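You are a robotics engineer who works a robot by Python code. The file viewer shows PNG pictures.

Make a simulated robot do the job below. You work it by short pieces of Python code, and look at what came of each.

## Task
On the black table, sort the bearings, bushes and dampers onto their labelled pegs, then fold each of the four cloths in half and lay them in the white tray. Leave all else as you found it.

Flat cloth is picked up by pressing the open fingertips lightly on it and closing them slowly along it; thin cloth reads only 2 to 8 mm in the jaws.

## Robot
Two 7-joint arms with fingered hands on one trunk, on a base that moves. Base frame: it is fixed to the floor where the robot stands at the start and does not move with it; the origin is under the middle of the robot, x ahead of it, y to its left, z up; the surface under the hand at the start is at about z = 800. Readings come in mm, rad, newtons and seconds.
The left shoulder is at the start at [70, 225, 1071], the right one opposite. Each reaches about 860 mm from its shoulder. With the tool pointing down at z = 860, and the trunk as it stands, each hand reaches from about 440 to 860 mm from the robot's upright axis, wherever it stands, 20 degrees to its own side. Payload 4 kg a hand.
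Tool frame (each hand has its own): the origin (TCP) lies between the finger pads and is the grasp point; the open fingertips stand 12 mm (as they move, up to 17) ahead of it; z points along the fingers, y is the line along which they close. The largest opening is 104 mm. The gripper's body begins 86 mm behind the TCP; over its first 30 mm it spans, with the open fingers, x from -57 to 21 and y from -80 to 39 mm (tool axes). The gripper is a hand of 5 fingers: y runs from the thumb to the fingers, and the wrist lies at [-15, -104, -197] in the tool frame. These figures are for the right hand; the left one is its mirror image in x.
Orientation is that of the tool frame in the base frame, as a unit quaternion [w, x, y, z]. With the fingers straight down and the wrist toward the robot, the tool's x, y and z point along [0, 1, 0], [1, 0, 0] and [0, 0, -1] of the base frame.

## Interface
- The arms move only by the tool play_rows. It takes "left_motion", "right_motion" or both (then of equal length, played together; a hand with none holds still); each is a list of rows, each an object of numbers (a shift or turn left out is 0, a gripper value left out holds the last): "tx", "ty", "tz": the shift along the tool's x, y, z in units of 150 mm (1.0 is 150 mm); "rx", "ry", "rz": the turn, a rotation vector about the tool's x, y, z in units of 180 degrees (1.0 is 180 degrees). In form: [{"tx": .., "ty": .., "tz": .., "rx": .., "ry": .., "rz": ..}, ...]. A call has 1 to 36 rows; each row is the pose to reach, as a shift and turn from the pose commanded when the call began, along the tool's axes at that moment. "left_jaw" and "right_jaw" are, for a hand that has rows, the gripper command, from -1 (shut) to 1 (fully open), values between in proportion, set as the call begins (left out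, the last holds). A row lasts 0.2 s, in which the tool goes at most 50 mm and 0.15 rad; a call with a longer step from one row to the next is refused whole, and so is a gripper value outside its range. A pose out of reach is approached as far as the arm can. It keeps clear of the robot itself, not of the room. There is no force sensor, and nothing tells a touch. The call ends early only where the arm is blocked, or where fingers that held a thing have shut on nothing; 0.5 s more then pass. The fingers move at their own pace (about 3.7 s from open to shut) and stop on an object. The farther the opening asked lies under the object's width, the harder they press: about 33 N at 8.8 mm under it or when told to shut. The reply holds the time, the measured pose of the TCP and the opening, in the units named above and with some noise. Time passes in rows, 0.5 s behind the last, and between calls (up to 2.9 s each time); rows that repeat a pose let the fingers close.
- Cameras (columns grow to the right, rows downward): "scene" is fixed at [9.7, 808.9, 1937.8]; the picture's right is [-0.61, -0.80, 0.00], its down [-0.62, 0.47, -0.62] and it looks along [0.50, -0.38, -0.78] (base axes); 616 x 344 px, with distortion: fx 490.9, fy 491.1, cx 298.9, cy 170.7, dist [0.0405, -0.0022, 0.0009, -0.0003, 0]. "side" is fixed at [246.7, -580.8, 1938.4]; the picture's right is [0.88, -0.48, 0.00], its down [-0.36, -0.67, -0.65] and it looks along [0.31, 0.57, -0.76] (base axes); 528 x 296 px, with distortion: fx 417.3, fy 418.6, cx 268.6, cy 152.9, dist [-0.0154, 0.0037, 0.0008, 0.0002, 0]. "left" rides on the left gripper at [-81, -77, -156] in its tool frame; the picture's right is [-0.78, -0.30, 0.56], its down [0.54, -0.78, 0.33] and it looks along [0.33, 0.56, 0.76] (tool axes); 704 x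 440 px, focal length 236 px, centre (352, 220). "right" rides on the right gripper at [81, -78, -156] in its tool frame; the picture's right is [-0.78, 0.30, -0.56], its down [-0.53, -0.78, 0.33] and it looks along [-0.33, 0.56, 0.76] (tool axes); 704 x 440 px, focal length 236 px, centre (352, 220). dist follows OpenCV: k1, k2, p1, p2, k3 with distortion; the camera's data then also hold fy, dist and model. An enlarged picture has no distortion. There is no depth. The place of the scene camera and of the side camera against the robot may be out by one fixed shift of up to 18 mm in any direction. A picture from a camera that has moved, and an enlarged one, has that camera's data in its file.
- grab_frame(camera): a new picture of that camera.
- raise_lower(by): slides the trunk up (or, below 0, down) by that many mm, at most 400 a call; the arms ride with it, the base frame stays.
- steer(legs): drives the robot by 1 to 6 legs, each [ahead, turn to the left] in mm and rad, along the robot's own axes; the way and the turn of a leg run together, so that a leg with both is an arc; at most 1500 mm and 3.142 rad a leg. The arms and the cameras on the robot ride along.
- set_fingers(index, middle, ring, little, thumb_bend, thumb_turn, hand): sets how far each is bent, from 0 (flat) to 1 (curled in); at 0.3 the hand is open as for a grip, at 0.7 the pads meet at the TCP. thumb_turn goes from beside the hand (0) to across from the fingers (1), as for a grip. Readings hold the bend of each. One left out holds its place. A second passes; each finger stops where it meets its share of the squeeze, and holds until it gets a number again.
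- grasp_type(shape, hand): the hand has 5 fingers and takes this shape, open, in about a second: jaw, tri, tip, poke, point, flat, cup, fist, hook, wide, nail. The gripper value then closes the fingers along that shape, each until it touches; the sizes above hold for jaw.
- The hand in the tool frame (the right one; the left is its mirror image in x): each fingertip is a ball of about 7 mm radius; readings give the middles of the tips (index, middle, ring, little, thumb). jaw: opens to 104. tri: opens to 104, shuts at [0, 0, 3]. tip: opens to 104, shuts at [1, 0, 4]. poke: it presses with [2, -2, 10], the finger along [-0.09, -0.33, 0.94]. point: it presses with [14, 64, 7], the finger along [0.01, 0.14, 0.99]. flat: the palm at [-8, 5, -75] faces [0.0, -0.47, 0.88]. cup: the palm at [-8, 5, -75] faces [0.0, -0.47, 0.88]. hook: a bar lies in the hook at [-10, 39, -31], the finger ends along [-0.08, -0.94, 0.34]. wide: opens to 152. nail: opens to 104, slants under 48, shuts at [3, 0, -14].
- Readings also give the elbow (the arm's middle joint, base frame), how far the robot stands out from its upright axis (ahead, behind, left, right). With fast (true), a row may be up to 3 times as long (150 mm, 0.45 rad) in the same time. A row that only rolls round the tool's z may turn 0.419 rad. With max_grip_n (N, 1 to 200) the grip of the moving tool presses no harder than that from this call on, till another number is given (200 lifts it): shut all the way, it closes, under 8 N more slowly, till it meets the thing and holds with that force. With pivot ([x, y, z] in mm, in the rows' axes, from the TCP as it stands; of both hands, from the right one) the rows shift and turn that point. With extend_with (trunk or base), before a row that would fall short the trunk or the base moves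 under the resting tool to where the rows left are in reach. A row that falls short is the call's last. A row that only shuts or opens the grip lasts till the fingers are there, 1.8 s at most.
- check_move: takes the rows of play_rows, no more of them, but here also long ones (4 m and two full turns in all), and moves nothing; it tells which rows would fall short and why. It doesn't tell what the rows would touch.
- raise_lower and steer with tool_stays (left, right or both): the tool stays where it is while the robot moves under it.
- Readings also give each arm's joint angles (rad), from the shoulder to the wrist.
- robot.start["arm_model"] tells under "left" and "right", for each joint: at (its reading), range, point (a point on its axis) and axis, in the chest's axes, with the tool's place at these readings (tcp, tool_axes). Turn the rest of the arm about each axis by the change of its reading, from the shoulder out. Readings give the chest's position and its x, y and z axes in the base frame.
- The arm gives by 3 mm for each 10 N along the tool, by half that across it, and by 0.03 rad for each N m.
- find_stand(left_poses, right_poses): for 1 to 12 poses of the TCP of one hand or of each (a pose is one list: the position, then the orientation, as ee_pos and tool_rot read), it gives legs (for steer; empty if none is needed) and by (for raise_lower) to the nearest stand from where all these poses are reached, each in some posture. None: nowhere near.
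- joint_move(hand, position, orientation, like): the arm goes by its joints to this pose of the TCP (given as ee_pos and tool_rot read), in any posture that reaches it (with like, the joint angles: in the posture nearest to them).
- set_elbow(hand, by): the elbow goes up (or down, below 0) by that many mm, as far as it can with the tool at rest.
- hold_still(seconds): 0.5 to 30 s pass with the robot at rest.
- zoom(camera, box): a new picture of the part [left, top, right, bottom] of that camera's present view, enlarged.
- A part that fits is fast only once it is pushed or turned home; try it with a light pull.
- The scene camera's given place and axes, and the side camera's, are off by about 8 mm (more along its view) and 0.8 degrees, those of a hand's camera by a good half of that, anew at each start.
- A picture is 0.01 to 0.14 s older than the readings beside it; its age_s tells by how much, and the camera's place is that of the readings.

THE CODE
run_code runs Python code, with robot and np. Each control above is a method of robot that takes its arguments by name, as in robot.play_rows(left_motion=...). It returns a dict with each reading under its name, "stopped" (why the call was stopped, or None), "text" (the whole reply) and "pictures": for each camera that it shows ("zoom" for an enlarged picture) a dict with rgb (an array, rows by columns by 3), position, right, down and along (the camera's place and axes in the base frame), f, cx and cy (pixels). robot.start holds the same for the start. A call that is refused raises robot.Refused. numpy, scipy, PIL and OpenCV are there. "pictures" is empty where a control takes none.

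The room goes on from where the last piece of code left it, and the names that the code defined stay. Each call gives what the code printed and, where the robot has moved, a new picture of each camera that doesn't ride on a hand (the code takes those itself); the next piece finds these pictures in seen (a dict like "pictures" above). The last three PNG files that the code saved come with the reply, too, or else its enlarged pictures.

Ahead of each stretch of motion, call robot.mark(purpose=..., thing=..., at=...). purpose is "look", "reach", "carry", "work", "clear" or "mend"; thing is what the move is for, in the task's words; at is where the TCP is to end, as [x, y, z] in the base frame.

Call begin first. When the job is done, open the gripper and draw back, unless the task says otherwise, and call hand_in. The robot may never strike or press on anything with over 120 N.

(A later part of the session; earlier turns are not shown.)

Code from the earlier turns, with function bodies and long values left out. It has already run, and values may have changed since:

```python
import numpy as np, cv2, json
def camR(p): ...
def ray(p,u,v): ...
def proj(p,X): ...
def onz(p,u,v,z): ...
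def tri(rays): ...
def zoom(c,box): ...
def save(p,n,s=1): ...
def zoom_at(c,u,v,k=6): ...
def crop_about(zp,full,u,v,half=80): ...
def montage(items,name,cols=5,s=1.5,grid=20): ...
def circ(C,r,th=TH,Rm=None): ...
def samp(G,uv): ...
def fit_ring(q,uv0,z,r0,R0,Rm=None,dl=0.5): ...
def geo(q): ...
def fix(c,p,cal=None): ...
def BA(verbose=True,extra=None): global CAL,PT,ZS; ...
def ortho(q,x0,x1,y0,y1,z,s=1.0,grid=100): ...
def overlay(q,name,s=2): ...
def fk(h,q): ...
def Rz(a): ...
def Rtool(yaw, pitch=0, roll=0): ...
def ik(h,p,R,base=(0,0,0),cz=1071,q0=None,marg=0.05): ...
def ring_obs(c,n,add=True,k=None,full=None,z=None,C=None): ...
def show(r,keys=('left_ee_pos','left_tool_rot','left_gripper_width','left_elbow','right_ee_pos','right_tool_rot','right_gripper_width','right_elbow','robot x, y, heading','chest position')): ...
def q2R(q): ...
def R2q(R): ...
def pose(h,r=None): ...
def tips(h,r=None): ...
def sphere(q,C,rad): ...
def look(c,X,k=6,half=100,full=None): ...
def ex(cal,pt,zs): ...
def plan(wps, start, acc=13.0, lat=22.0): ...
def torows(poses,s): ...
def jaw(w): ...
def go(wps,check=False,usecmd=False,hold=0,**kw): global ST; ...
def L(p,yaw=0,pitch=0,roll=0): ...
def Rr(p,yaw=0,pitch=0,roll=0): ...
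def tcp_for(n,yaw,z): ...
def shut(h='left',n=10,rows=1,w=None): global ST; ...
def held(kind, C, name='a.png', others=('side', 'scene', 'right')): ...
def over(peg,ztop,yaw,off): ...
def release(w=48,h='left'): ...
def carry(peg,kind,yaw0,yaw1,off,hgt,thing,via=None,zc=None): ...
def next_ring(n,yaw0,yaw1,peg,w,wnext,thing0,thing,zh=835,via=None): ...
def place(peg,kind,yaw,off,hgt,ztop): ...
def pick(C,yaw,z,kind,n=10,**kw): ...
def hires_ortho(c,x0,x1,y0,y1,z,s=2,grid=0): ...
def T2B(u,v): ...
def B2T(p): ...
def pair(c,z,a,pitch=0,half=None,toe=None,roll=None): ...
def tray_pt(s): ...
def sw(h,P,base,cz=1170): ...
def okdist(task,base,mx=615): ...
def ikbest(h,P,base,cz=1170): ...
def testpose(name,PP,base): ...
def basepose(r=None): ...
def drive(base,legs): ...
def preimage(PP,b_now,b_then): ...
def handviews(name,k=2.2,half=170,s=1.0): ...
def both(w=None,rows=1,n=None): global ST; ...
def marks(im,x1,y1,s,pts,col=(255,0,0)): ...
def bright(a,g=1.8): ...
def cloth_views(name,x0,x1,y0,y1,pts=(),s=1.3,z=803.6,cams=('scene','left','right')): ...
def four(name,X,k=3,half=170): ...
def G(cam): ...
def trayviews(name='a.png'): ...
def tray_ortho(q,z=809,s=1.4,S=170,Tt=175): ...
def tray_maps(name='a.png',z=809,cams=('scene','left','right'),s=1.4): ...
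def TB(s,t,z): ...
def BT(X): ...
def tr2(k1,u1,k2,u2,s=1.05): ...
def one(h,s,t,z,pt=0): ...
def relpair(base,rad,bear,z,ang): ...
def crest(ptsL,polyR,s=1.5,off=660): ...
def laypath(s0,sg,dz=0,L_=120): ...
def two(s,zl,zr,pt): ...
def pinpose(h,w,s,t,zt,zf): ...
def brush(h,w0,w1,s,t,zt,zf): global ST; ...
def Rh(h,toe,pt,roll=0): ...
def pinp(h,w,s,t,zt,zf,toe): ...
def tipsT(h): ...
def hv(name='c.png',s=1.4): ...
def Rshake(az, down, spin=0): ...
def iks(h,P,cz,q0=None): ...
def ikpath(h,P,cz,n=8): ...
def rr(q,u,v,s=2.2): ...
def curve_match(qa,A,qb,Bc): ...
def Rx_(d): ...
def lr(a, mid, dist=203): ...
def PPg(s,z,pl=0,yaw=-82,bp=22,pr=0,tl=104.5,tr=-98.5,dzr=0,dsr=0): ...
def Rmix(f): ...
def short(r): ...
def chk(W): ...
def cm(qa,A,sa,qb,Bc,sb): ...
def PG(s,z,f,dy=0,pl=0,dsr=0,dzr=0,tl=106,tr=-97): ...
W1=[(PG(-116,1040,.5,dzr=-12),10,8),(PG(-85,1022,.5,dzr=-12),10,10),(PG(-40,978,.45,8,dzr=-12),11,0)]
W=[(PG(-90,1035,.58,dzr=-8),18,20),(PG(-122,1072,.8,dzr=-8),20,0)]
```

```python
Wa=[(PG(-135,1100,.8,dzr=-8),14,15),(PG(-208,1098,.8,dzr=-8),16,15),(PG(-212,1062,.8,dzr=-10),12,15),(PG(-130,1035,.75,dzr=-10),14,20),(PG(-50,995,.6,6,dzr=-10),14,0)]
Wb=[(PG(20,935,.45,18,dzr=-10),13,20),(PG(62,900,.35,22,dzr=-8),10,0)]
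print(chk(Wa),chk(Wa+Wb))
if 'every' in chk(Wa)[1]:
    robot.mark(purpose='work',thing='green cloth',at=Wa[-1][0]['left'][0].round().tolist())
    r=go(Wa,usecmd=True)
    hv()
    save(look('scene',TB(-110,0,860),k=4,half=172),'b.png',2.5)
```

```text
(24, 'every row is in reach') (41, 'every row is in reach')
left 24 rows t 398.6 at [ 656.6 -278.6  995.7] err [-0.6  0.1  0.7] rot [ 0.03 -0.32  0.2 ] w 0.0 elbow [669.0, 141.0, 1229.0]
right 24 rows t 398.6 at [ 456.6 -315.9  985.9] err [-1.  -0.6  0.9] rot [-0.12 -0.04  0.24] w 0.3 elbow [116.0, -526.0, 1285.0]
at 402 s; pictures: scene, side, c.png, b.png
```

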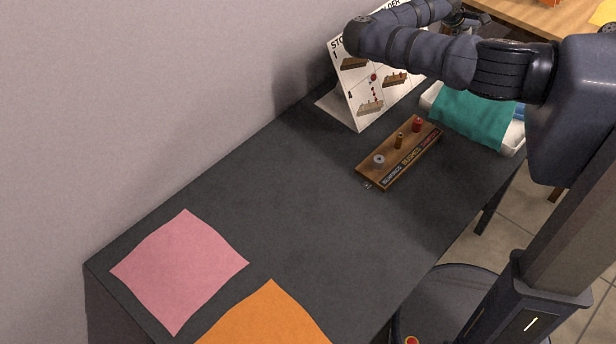

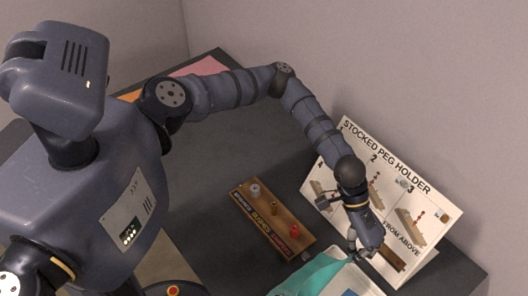

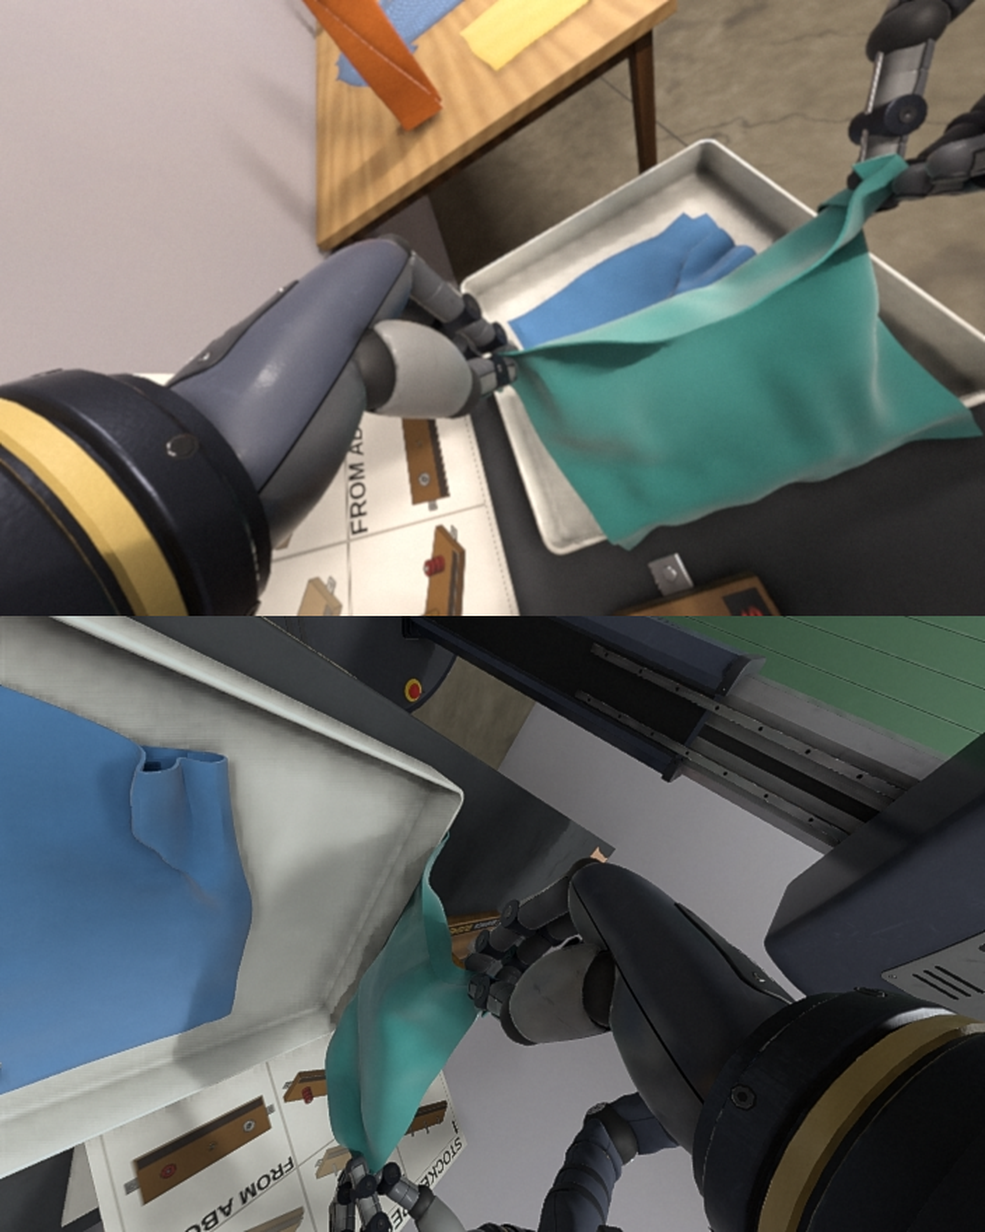

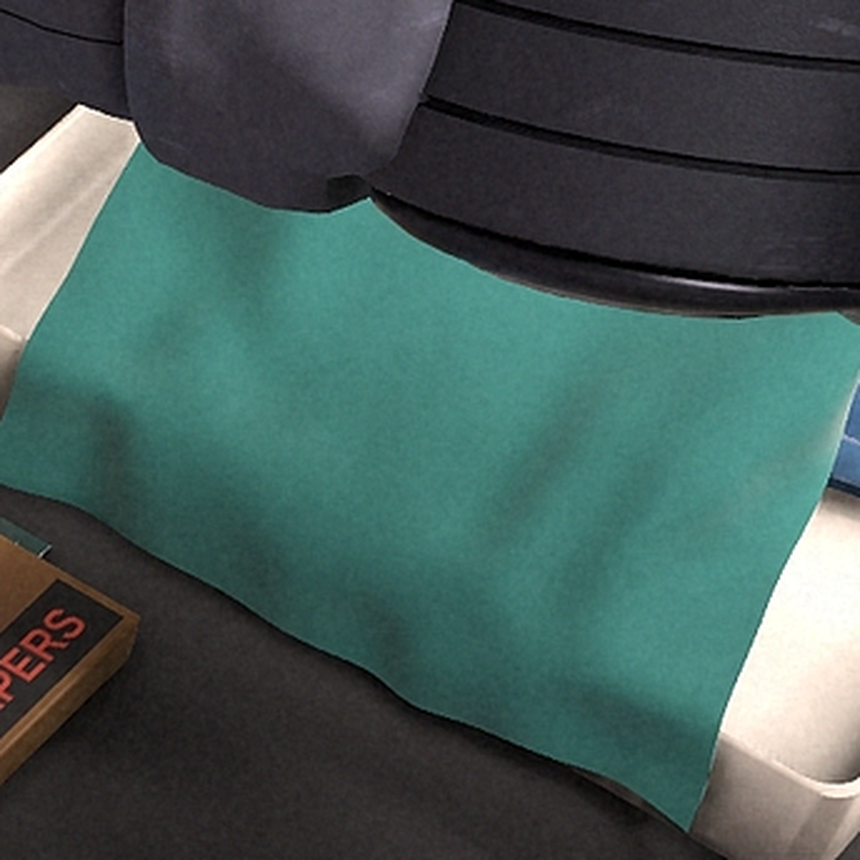

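```python
Wb=[(PG(10,940,.45,18,dzr=-10),12,20),(PG(50,903,.35,22,dzr=-8),9,0)]
print(chk(Wb))
robot.mark(purpose='work',thing='green cloth',at=Wb[-1][0]['left'][0].round().tolist())
r=go(Wb,usecmd=True)
hv()
tray_maps('a.png',z=807,s=1.5,cams=('scene','left'))
save(look('scene',TB(-90,0,830),k=4,half=172),'b.png',2.5)
```

```text
(20, 'every row is in reach')
left 20 rows t 409.8 at [ 675.2 -377.5  904.3] err [-0.1 -0.5  1.3] rot [ 0.02 -0.2   0.2 ] w 0.0 elbow [650.0, 29.0, 1178.0]
right 20 rows t 409.8 at [ 475.5 -413.8  895.7] err [-0.1 -0.1  0.7] rot [ 0.05 -0.15  0.04] w 0.3 elbow [208.0, -474.0, 1251.0]
at 414 s; pictures: scene, side, c.png, a.png, b.png
```

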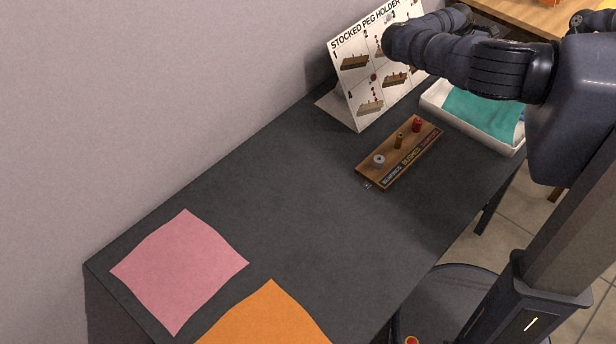

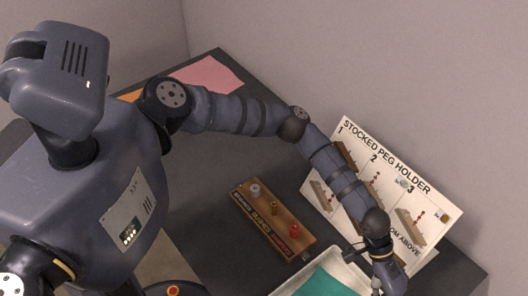

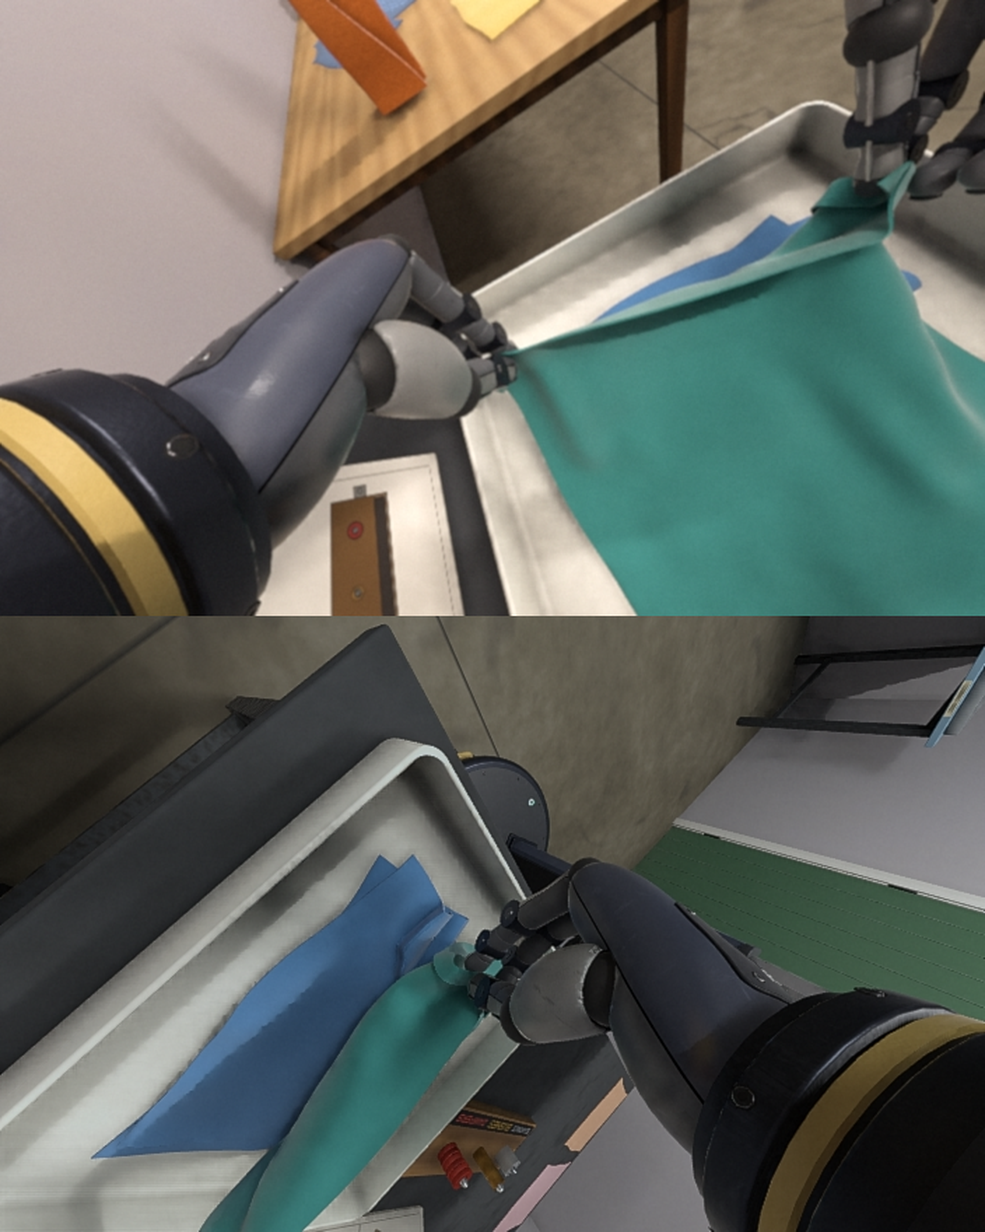

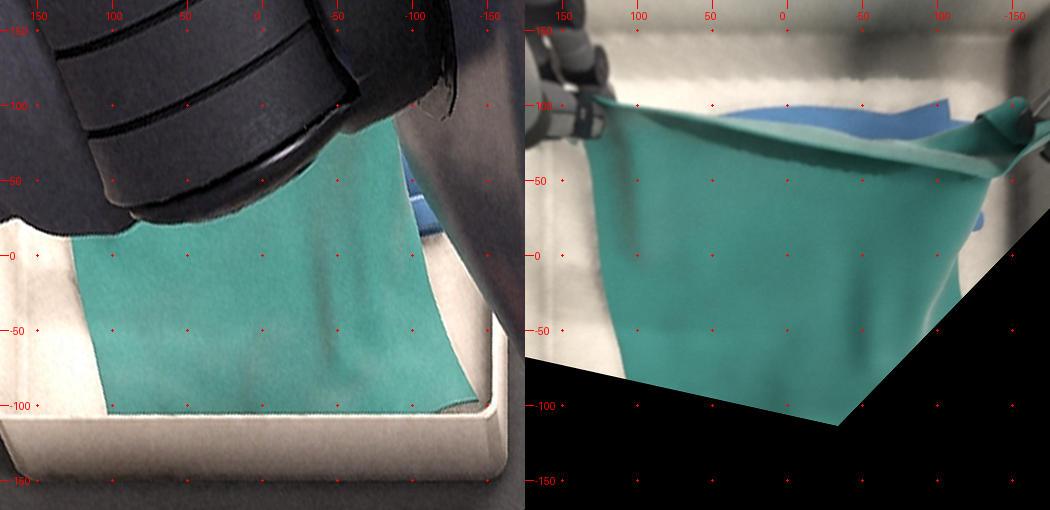

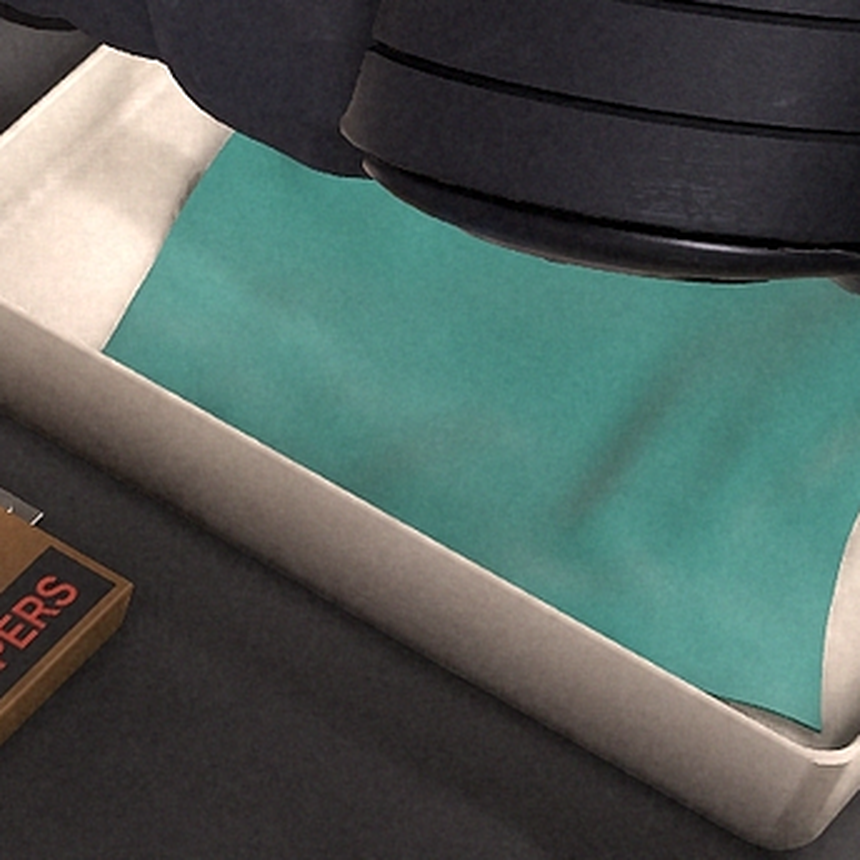

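```python
qd=fix('side',zoom('side',[262,230,372,296]))
save(qd,'a.png',2)
save(tray_ortho(qd,807,2.0),'b.png')
```

```text
at 418 s; pictures: a.png, b.png
```

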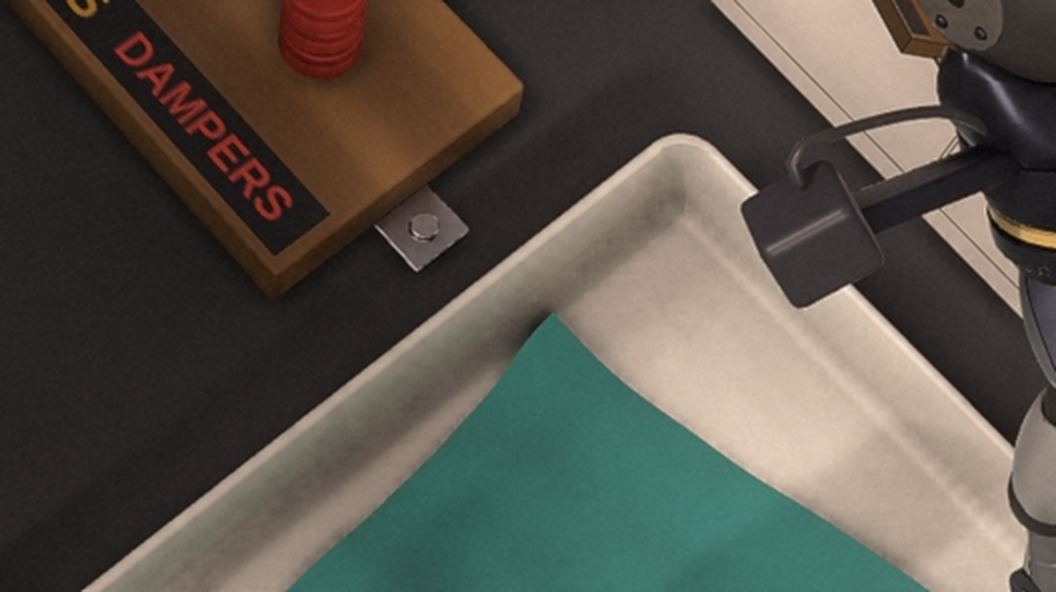

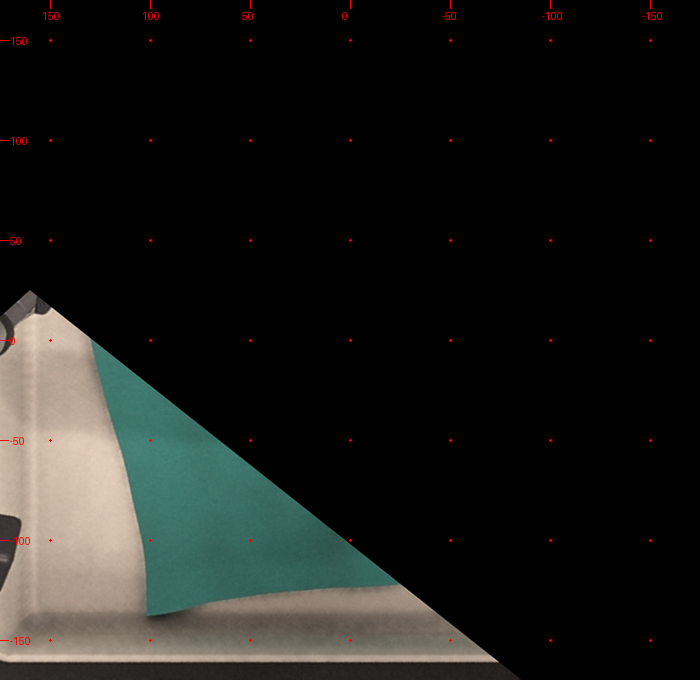

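```python
def PG2(l,r_,f,dy,pl=0): return {'left':(TB(*l),Rh('left',0,pl,10)),'right':(TB(*r_),Rz(dy)@Rmix(f))}
Wc=[(PG2((82,106,900),(58,-96,892),.35,22),8,0)]
Wd=[(PG2((30,104,912),(28,-99,890),.3,21),11,20),(PG2((-35,101,888),(-22,-102,873),.2,20),11,0)]
print(chk(Wc+Wd))
robot.mark(purpose='work',thing='green cloth',at=Wd[-1][0]['left'][0].round().tolist())
r=go(Wc,usecmd=True)
r=go(Wd,usecmd=True)
hv()
qd=fix('side',zoom('side',[262,230,372,296]))
tray_maps('a.png',z=807,s=1.5,cams=('scene','left','right'))
save(tray_ortho(qd,807,1.5),'b.png')
```

```text
(16, 'every row is in reach')
left 5 rows t 422.7 at [ 681.2 -408.9  901.6] err [ 0.1 -0.4  1.6] rot [ 0.02 -0.2   0.2 ] w 0.0 elbow [639.0, -5.0, 1174.0]
right 5 rows t 422.7 at [ 478.3 -421.8  893. ] err [ 0.3 -0.4  1. ] rot [ 0.05 -0.15  0.04] w 0.3 elbow [212.0, -470.0, 1245.0]
left 12 rows t 425.6 at [ 655.  -294.4  889.3] err [-0.  -0.1  1.3] rot [ 0.02 -0.2   0.2 ] w 0.0 elbow [657.0, 110.0, 1183.0]
right 12 rows t 425.6 at [ 457.5 -343.8  874.1] err [-0.2 -0.   1.1] rot [ 0.18 -0.15  0.13] w 0.3 elbow [217.0, -471.0, 1265.0]
at 429 s; pictures: scene, side, c.png, a.png, b.png
```

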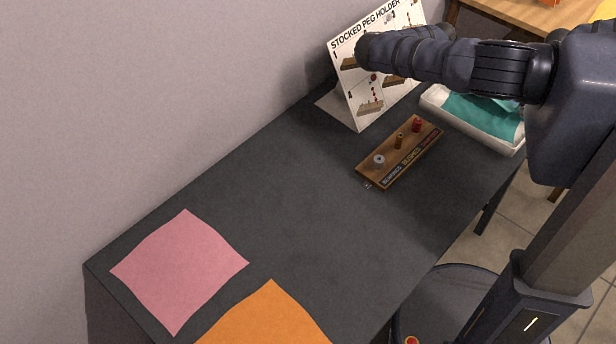

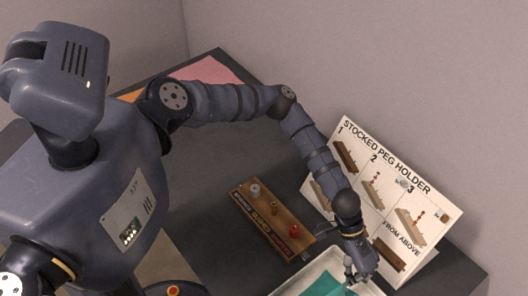

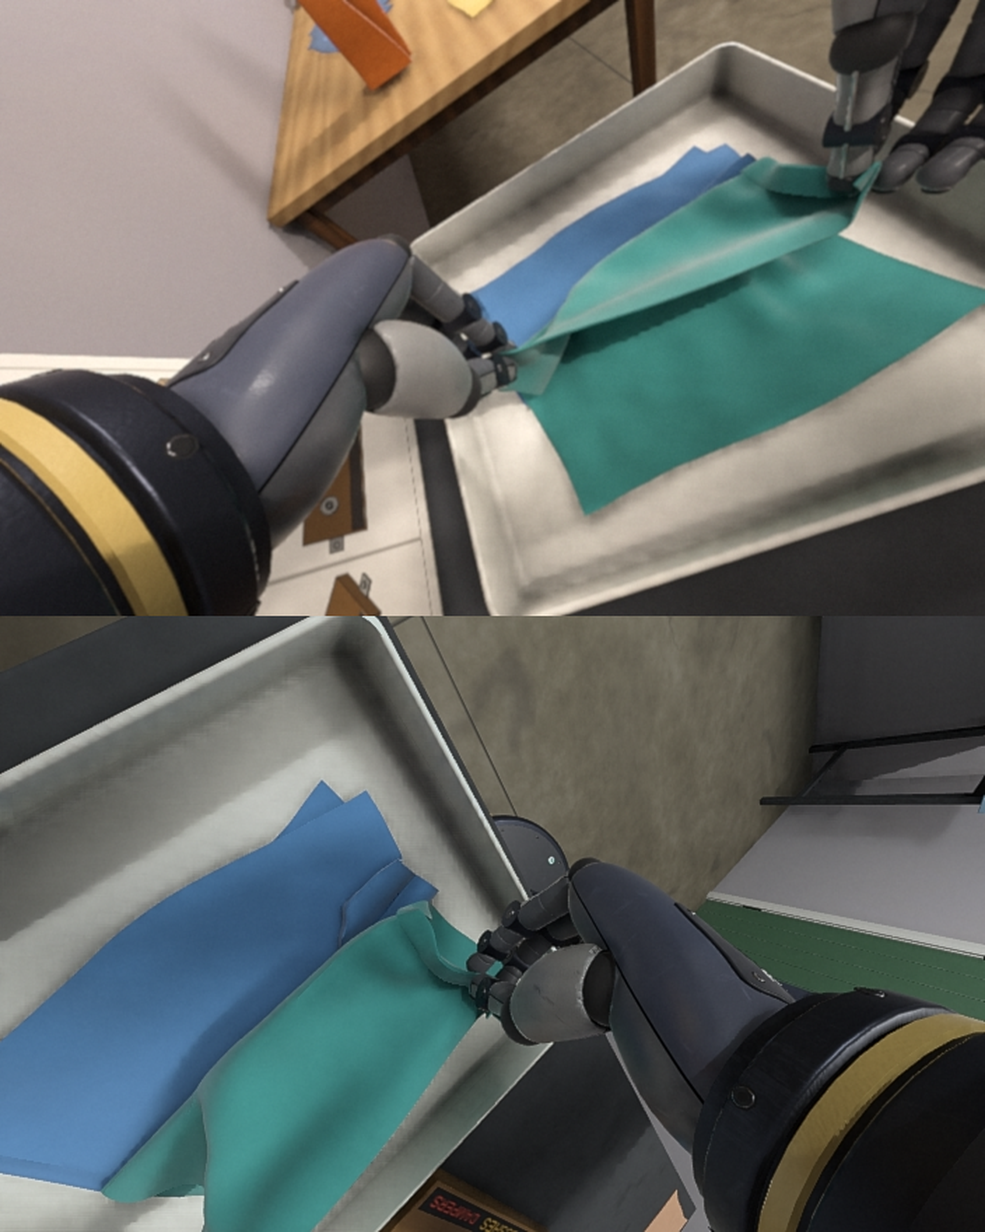

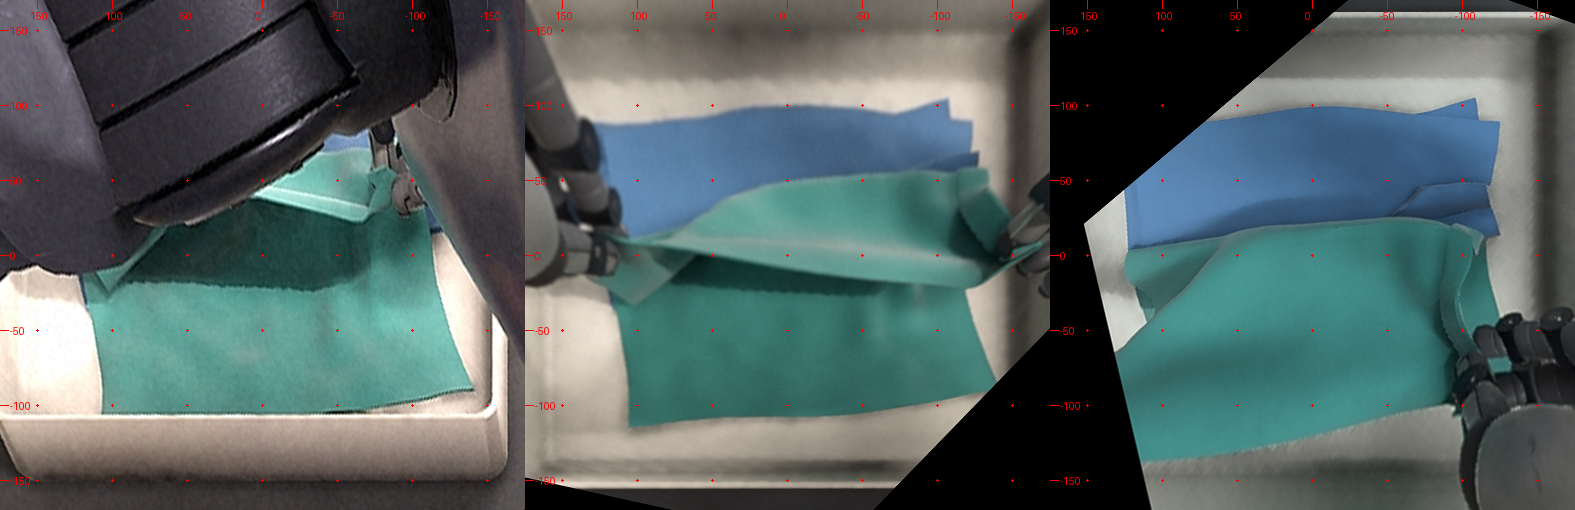

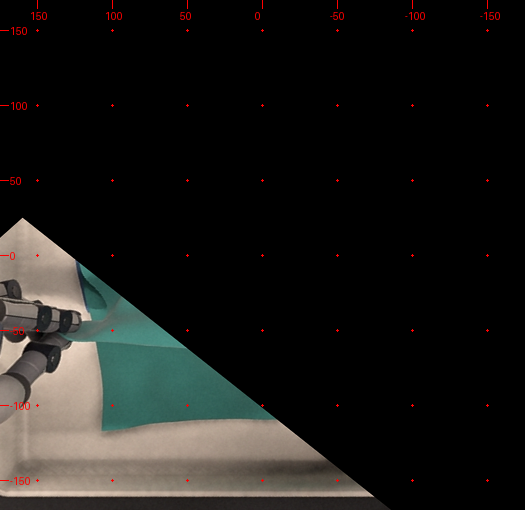

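```python
Rf=Rh('right',-58,-8)@Rx_(14)
We=[({'left':(TB(-75,96,862),Rh('left',3,0,6)),'right':(TB(-38,-102,860),Rh('right',-60,-8)@Rx_(22))},10,15),({'left':(TB(-97,93,827),Rh('left',6,0,3)),'right':(TB(-48,-103,845),Rf)},8,0)]
c=chk(We); print(c)
if 'every' in c[1]:
    robot.mark(purpose='work',thing='green cloth',at=We[-1][0]['left'][0].round().tolist())
    r=go(We,usecmd=True)
    hv()
    qd=fix('side',zoom('side',[262,230,372,296]))
    tray_maps('a.png',z=810,s=1.5,cams=('scene','left','right'))
    save(qd,'b.png',1.5)
```

```text
(15, 'every row is in reach')
left 15 rows t 436.8 at [ 635.7 -235.1  828.3] err [-0.3 -0.3  1.3] rot [-0.11  0.21  0.42] w 0.0 elbow [645.0, 146.0, 1170.0]
right 15 rows t 436.8 at [ 451.7 -318.3  846.3] err [-0.3  0.1  1.3] rot [ 0.02 -0.37 -0.01] w 0.3 elbow [245.0, -430.0, 1215.0]
at 437 s; pictures: scene, side, c.png, a.png, b.png
```

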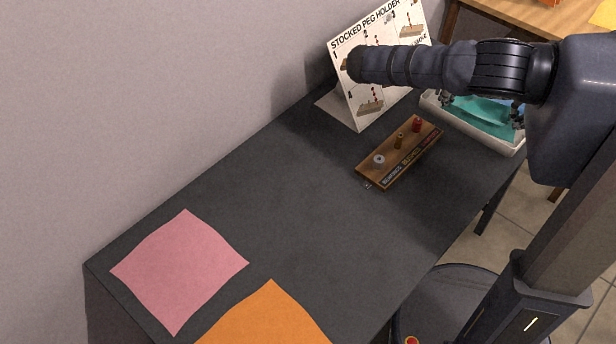

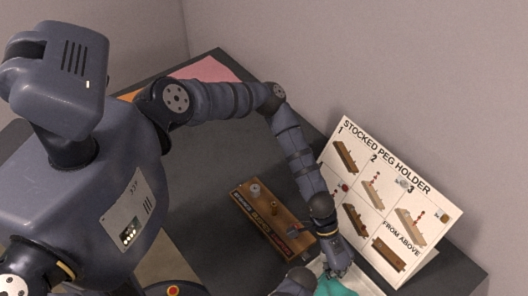

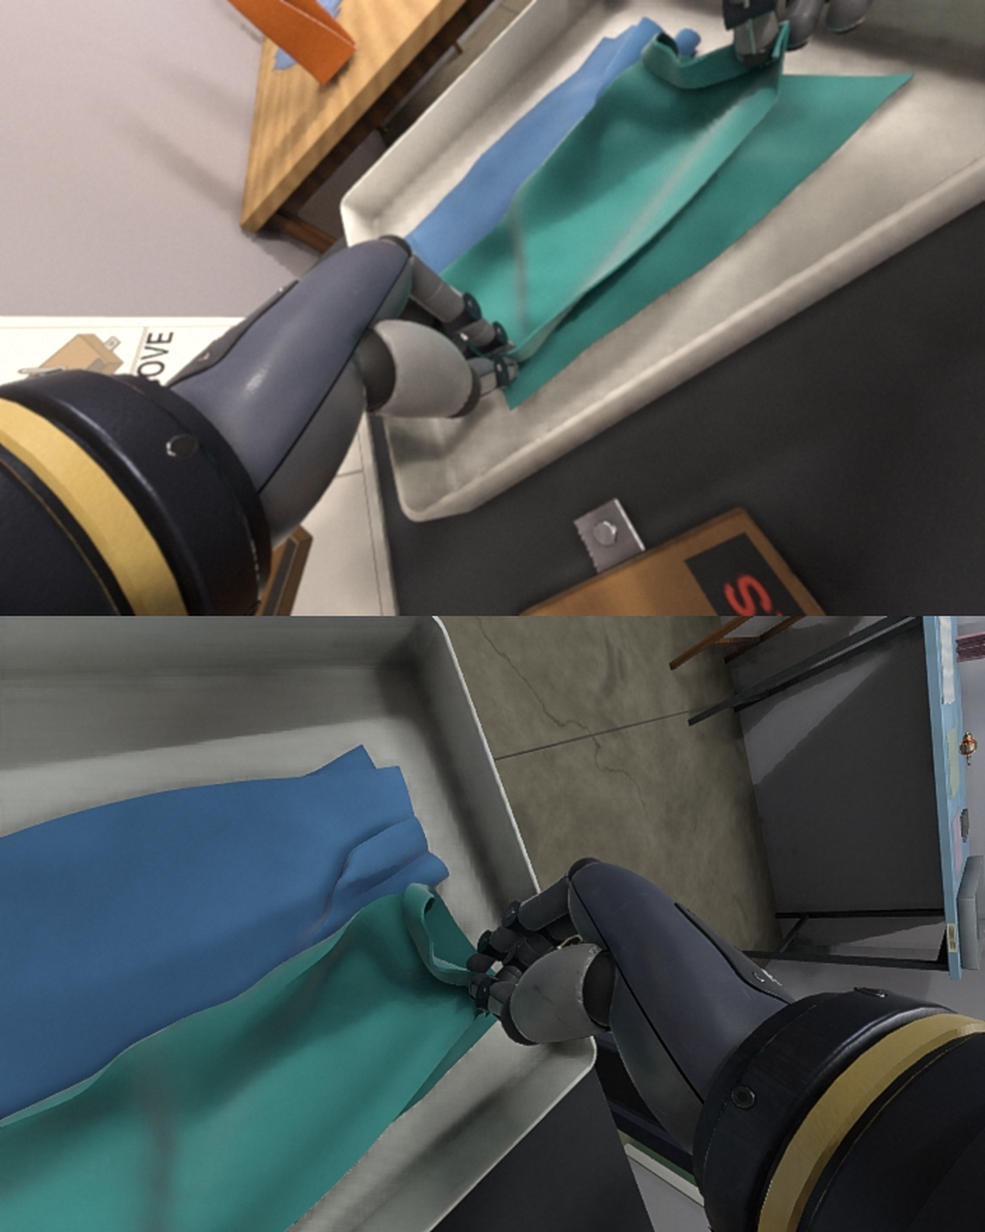

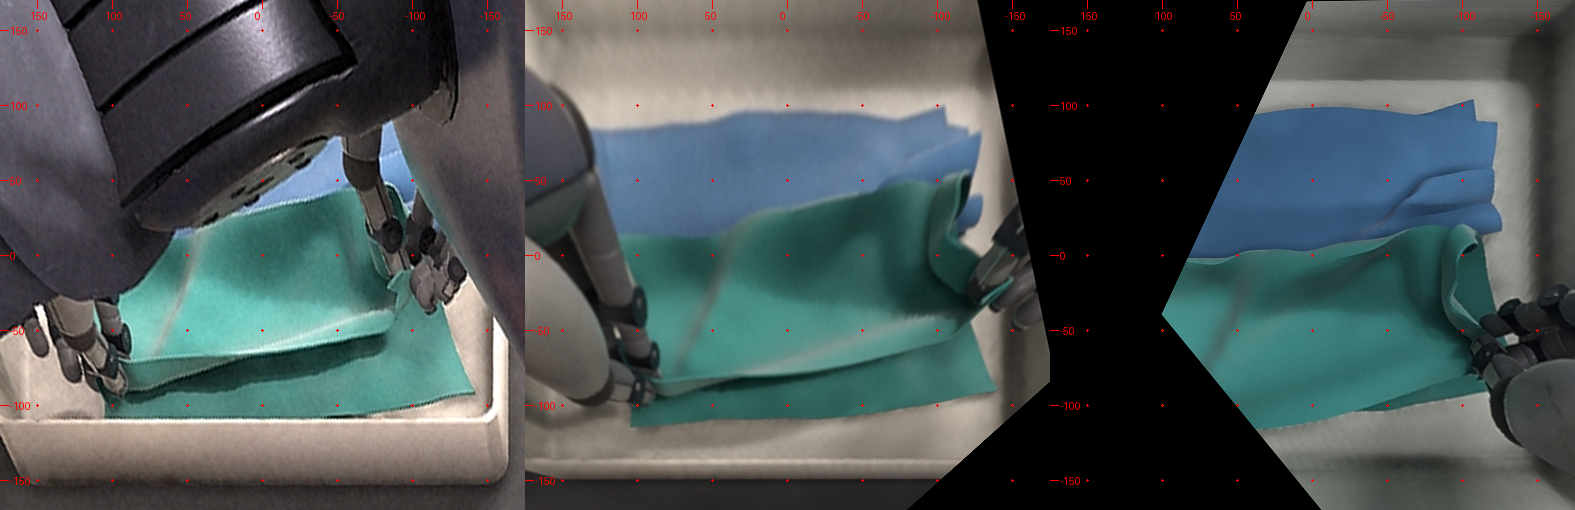

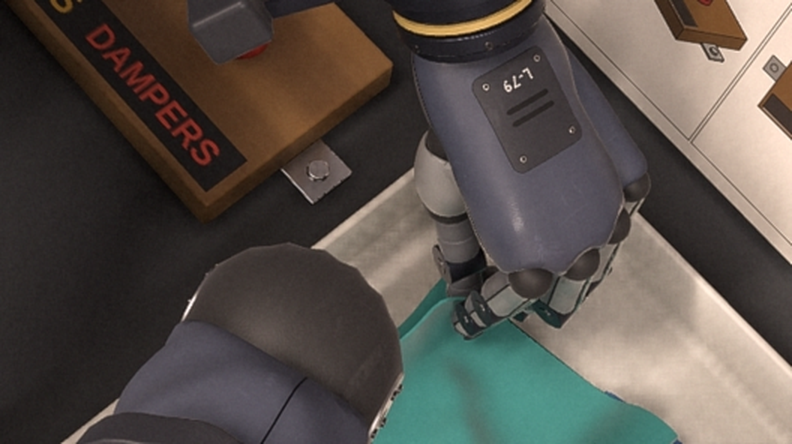

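```python
Wf=[({'left':(TB(-100,93,822),Rh('left',6,0,3)),'right':(TB(-66,-105,842),Rf)},7,0)]
print(chk(Wf))
robot.mark(purpose='work',thing='green cloth',at=Wf[-1][0]['left'][0].round().tolist())
r=go(Wf,usecmd=True)
robot.mark(purpose='clear',thing='green cloth',at=TB(-80,95,900).round().tolist())
both(14,1)
Wg=[({'left':(TB(-100,93,850),Rh('left',6,0,3)),'right':(TB(-66,-105,872),Rf)},8,10),({'left':(TB(-70,95,915),Rh('left',12,0,0)),'right':(TB(-50,-105,920),Rh('right',-20,0)@Rx_(5))},18,0)]
r=go(Wg,usecmd=True,left_jaw=jaw(22),right_jaw=jaw(22))
hv()
tray_maps('a.png',z=810,s=1.5,cams=('scene','left','right'))
```

```text
(3, 'every row is in reach')
left 3 rows t 437.9 at [ 635.6 -232.4  823.6] err [ 0.2 -0.5  1.6] rot [-0.11  0.21  0.42] w 0.0 elbow [644.0, 146.0, 1169.0]
right 3 rows t 437.9 at [ 447.2 -301.4  843.6] err [ 0.4 -0.4  1.6] rot [-0.13 -0.43 -0.03] w 0.3 elbow [241.0, -427.0, 1201.0]
t 439.1 None [(14.6, [635.1, -232.1, 823.0]), (12.7, [447.0, -301.9, 843.4])]
left 17 rows t 443.0 at [ 642.8 -261.2  916.3] err [-0.  -0.2  1.3] rot [-0.11  0.23  0.34] w 21.4 elbow [662.0, 139.0, 1207.0]
right 17 rows t 443.0 at [ 449.5 -317.5  921.1] err [-0.2 -0.7  1.1] rot [-0.06 -0.04  0.18] w 19.5 elbow [253.0, -436.0, 1251.0]
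at 443 s; pictures: scene, side, c.png, a.png
```

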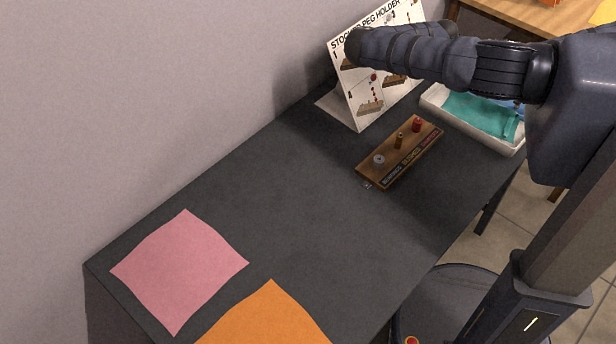

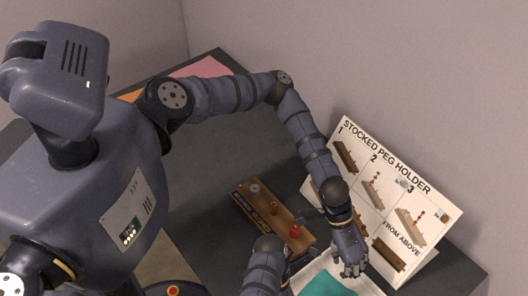

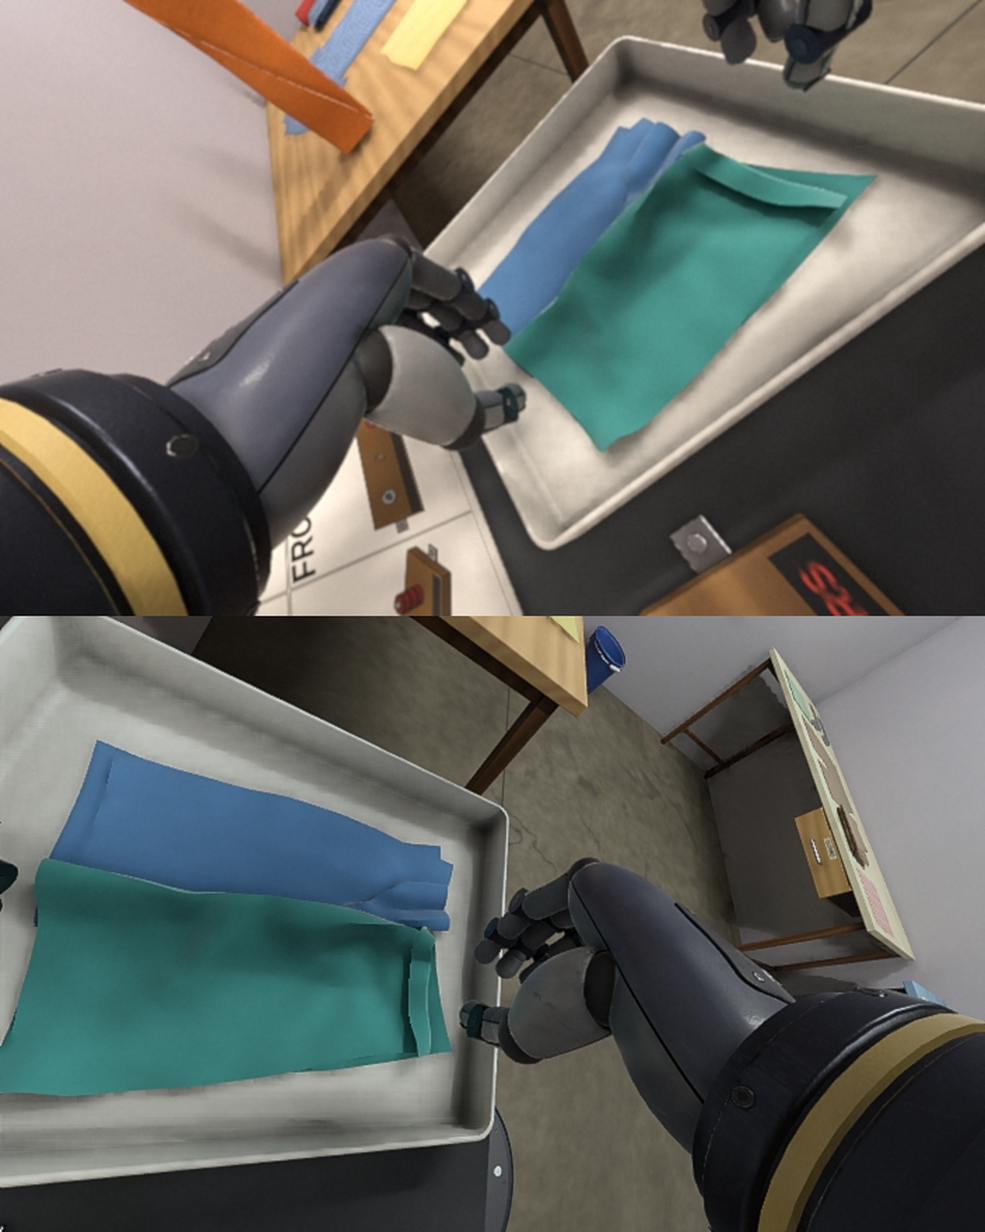

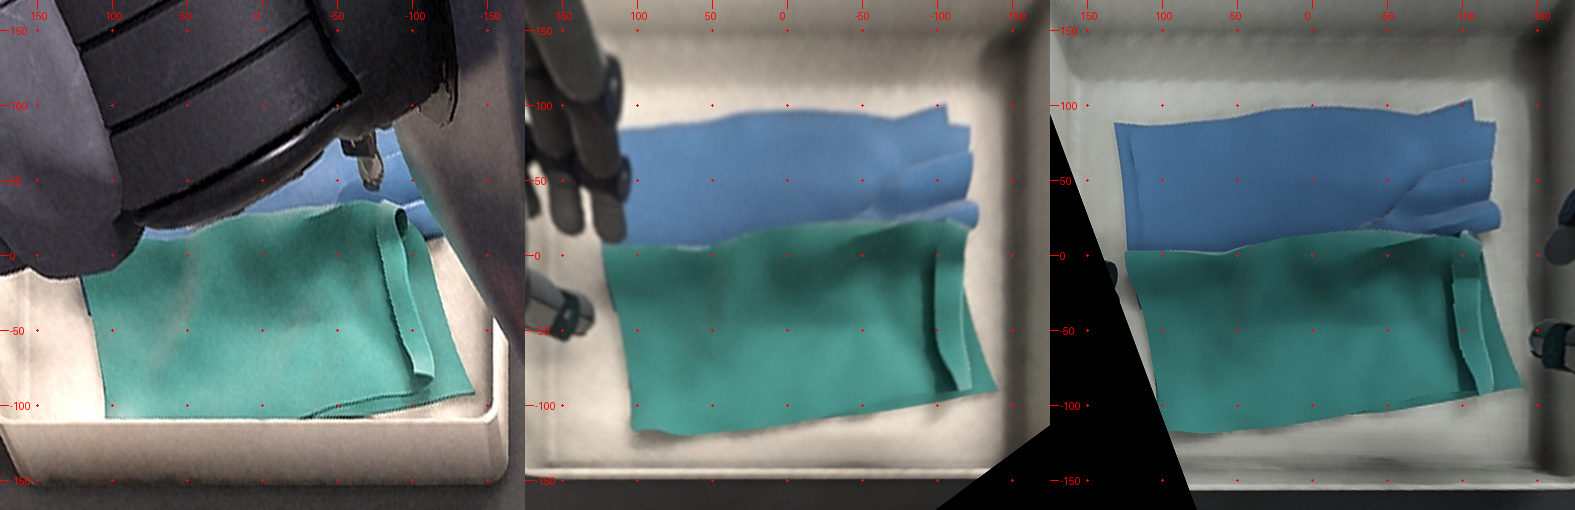

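```python
QL=look('left',TB(-45,-108,815),k=4,half=215); QR=look('right',TB(-45,-108,815),k=2.6,half=215)
save(QL,'a.png',2.0); save(QR,'b.png',2.0)
print(BT(QL['position']),BT(QR['position']))
```

```text
[-162.50844294   32.46930819 1072.4       ] [ -82.00474266   -7.52011843 1083.2       ]
at 443 s; pictures: a.png, b.png
```

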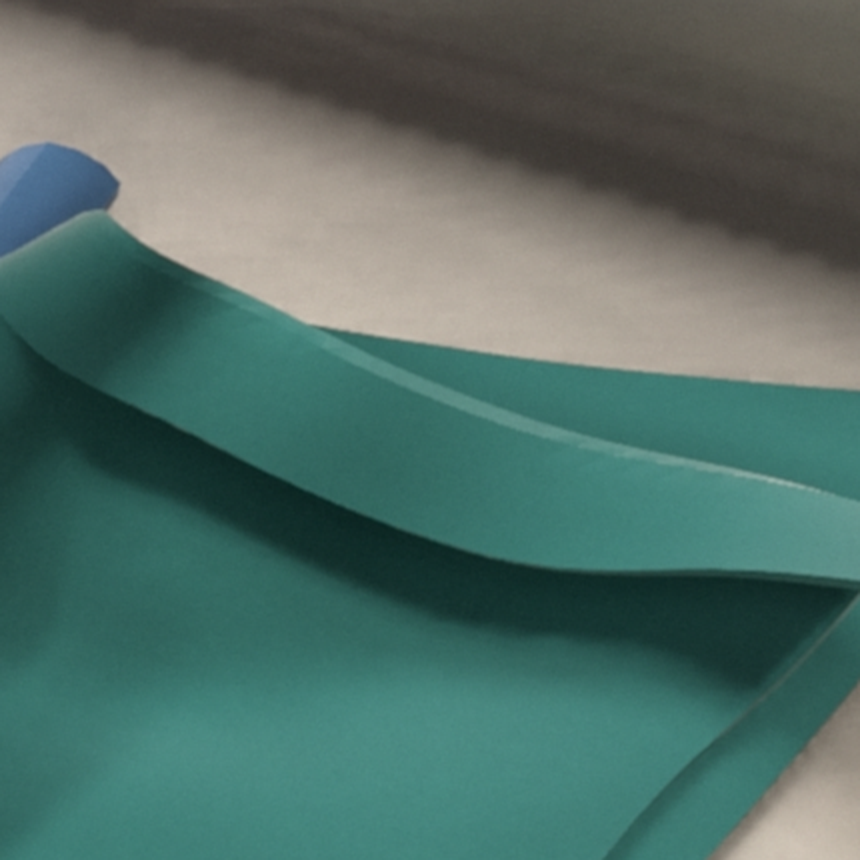

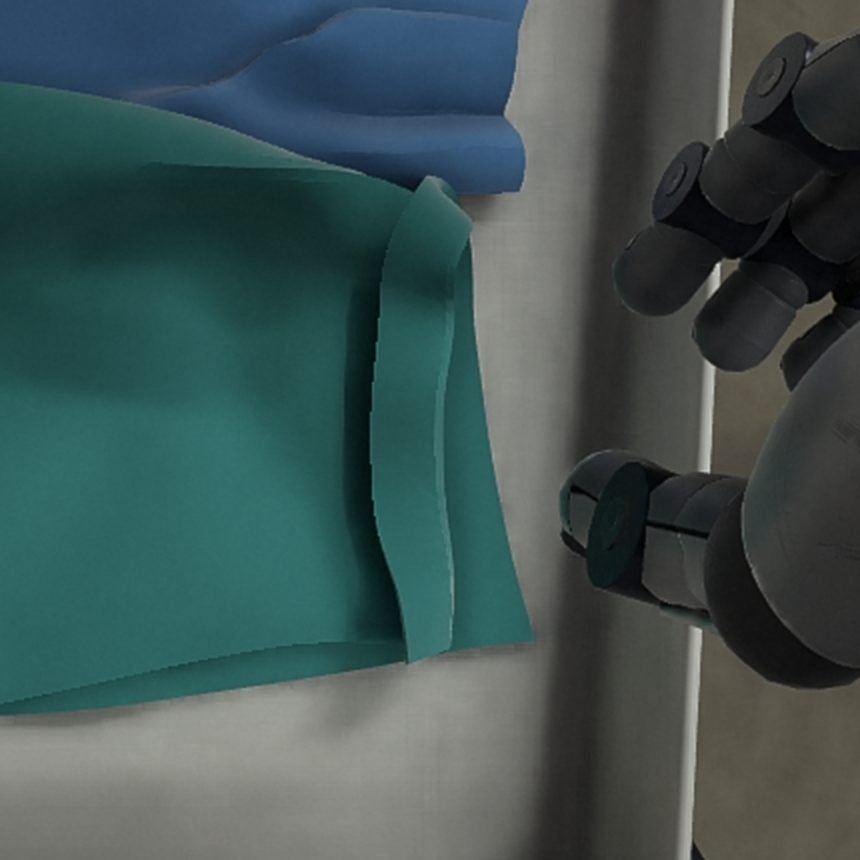

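```python
cm(QL,[(50,362),(200,440),(350,510),(500,560),(620,572),(760,574)],2.0,QR,[(415,192),(386,250),(376,350),(370,450),(378,530),(398,590),(408,662)],2.0)
Rl=Rh('left',4,0,0)
Wh=[({'left':(TB(-55,-10,900),Rl),'right':(TB(10,-240,950),Rh('right',15,0))},22,25),({'left':(TB(-52,-66,832),Rl),'right':(TB(40,-290,960),Rh('right',30,0))},16,8),({'left':(TB(-52,-74,819.5),Rl)},7,4),({'left':(TB(-54,-128,818.5),Rl)},7,0)]
print(chk(Wh))
print([BT(TB(-52,-74,819.5)+Rl@np.array(l)).round(1) for l in([-6,22,4],[11,22,4.4],[28,22,0],[0,-23,2.6])])
```

```text
(50, 362) [([379.0, 322.0], [-36.0, -71.0, 875.0], np.float64(0.1))]
(200, 440) [([372.0, 416.0], [-51.0, -75.0, 866.0], np.float64(0.0))]
(350, 510) [([374.0, 494.0], [-63.0, -81.0, 856.0], np.float64(0.0))]
(500, 560) [([387.0, 557.0], [-73.0, -89.0, 844.0], np.float64(0.1))]
(620, 572) [([401.0, 610.0], [-83.0, -93.0, 844.0], np.float64(0.0))]
(760, 574) [([408.0, 662.0], [-92.0, -96.0, 847.0], np.float64(1.1))]
(25, 'every row is in reach')
[array([-30.5, -81.5, 815.5]), array([-29.3, -64.6, 815.1]), array([-28.1, -47.6, 819.5]), array([-74.9, -72.4, 816.9])]
at 443 s; pictures: scene, side
```

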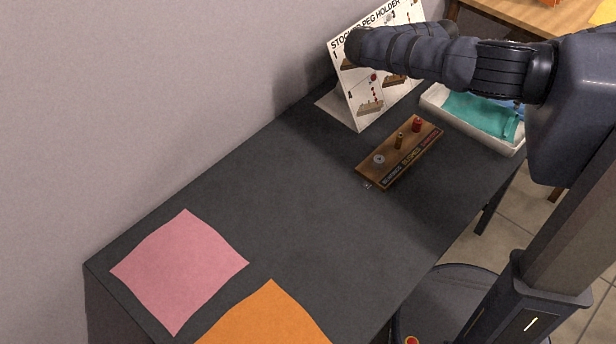

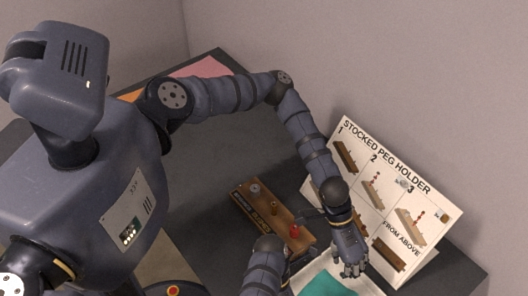

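```python
Wh=[({'left':(TB(-55,0,900),Rl),'right':(TB(10,-240,950),Rh('right',15,0))},22,25),({'left':(TB(-54,-58,834),Rl),'right':(TB(40,-290,960),Rh('right',30,0))},16,8),({'left':(TB(-54,-68,819),Rl)},7,4),({'left':(TB(-55,-128,818),Rl)},7,0)]
robot.mark(purpose='mend',thing='green cloth',at=TB(-55,-128,818).round().tolist())
r=go(Wh,usecmd=True,left_jaw=jaw(28))
hv()
tray_maps('a.png',z=810,s=1.5,cams=('left','right'))
```

```text
left 26 rows t 448.6 at [ 426.1 -316.9  818.8] err [-0.1 -0.9  0.8] rot [-0.34 -0.13  0.14] w 27.3 elbow [577.0, 57.0, 1074.0]
right 26 rows t 448.6 at [ 284.1 -439.3  960.1] err [ 0.1 -0.6  0.1] rot [-0.07 -0.15  0.1 ] w 19.5 elbow [-14.0, -540.0, 1297.0]
at 449 s; pictures: scene, side, c.png, a.png
```

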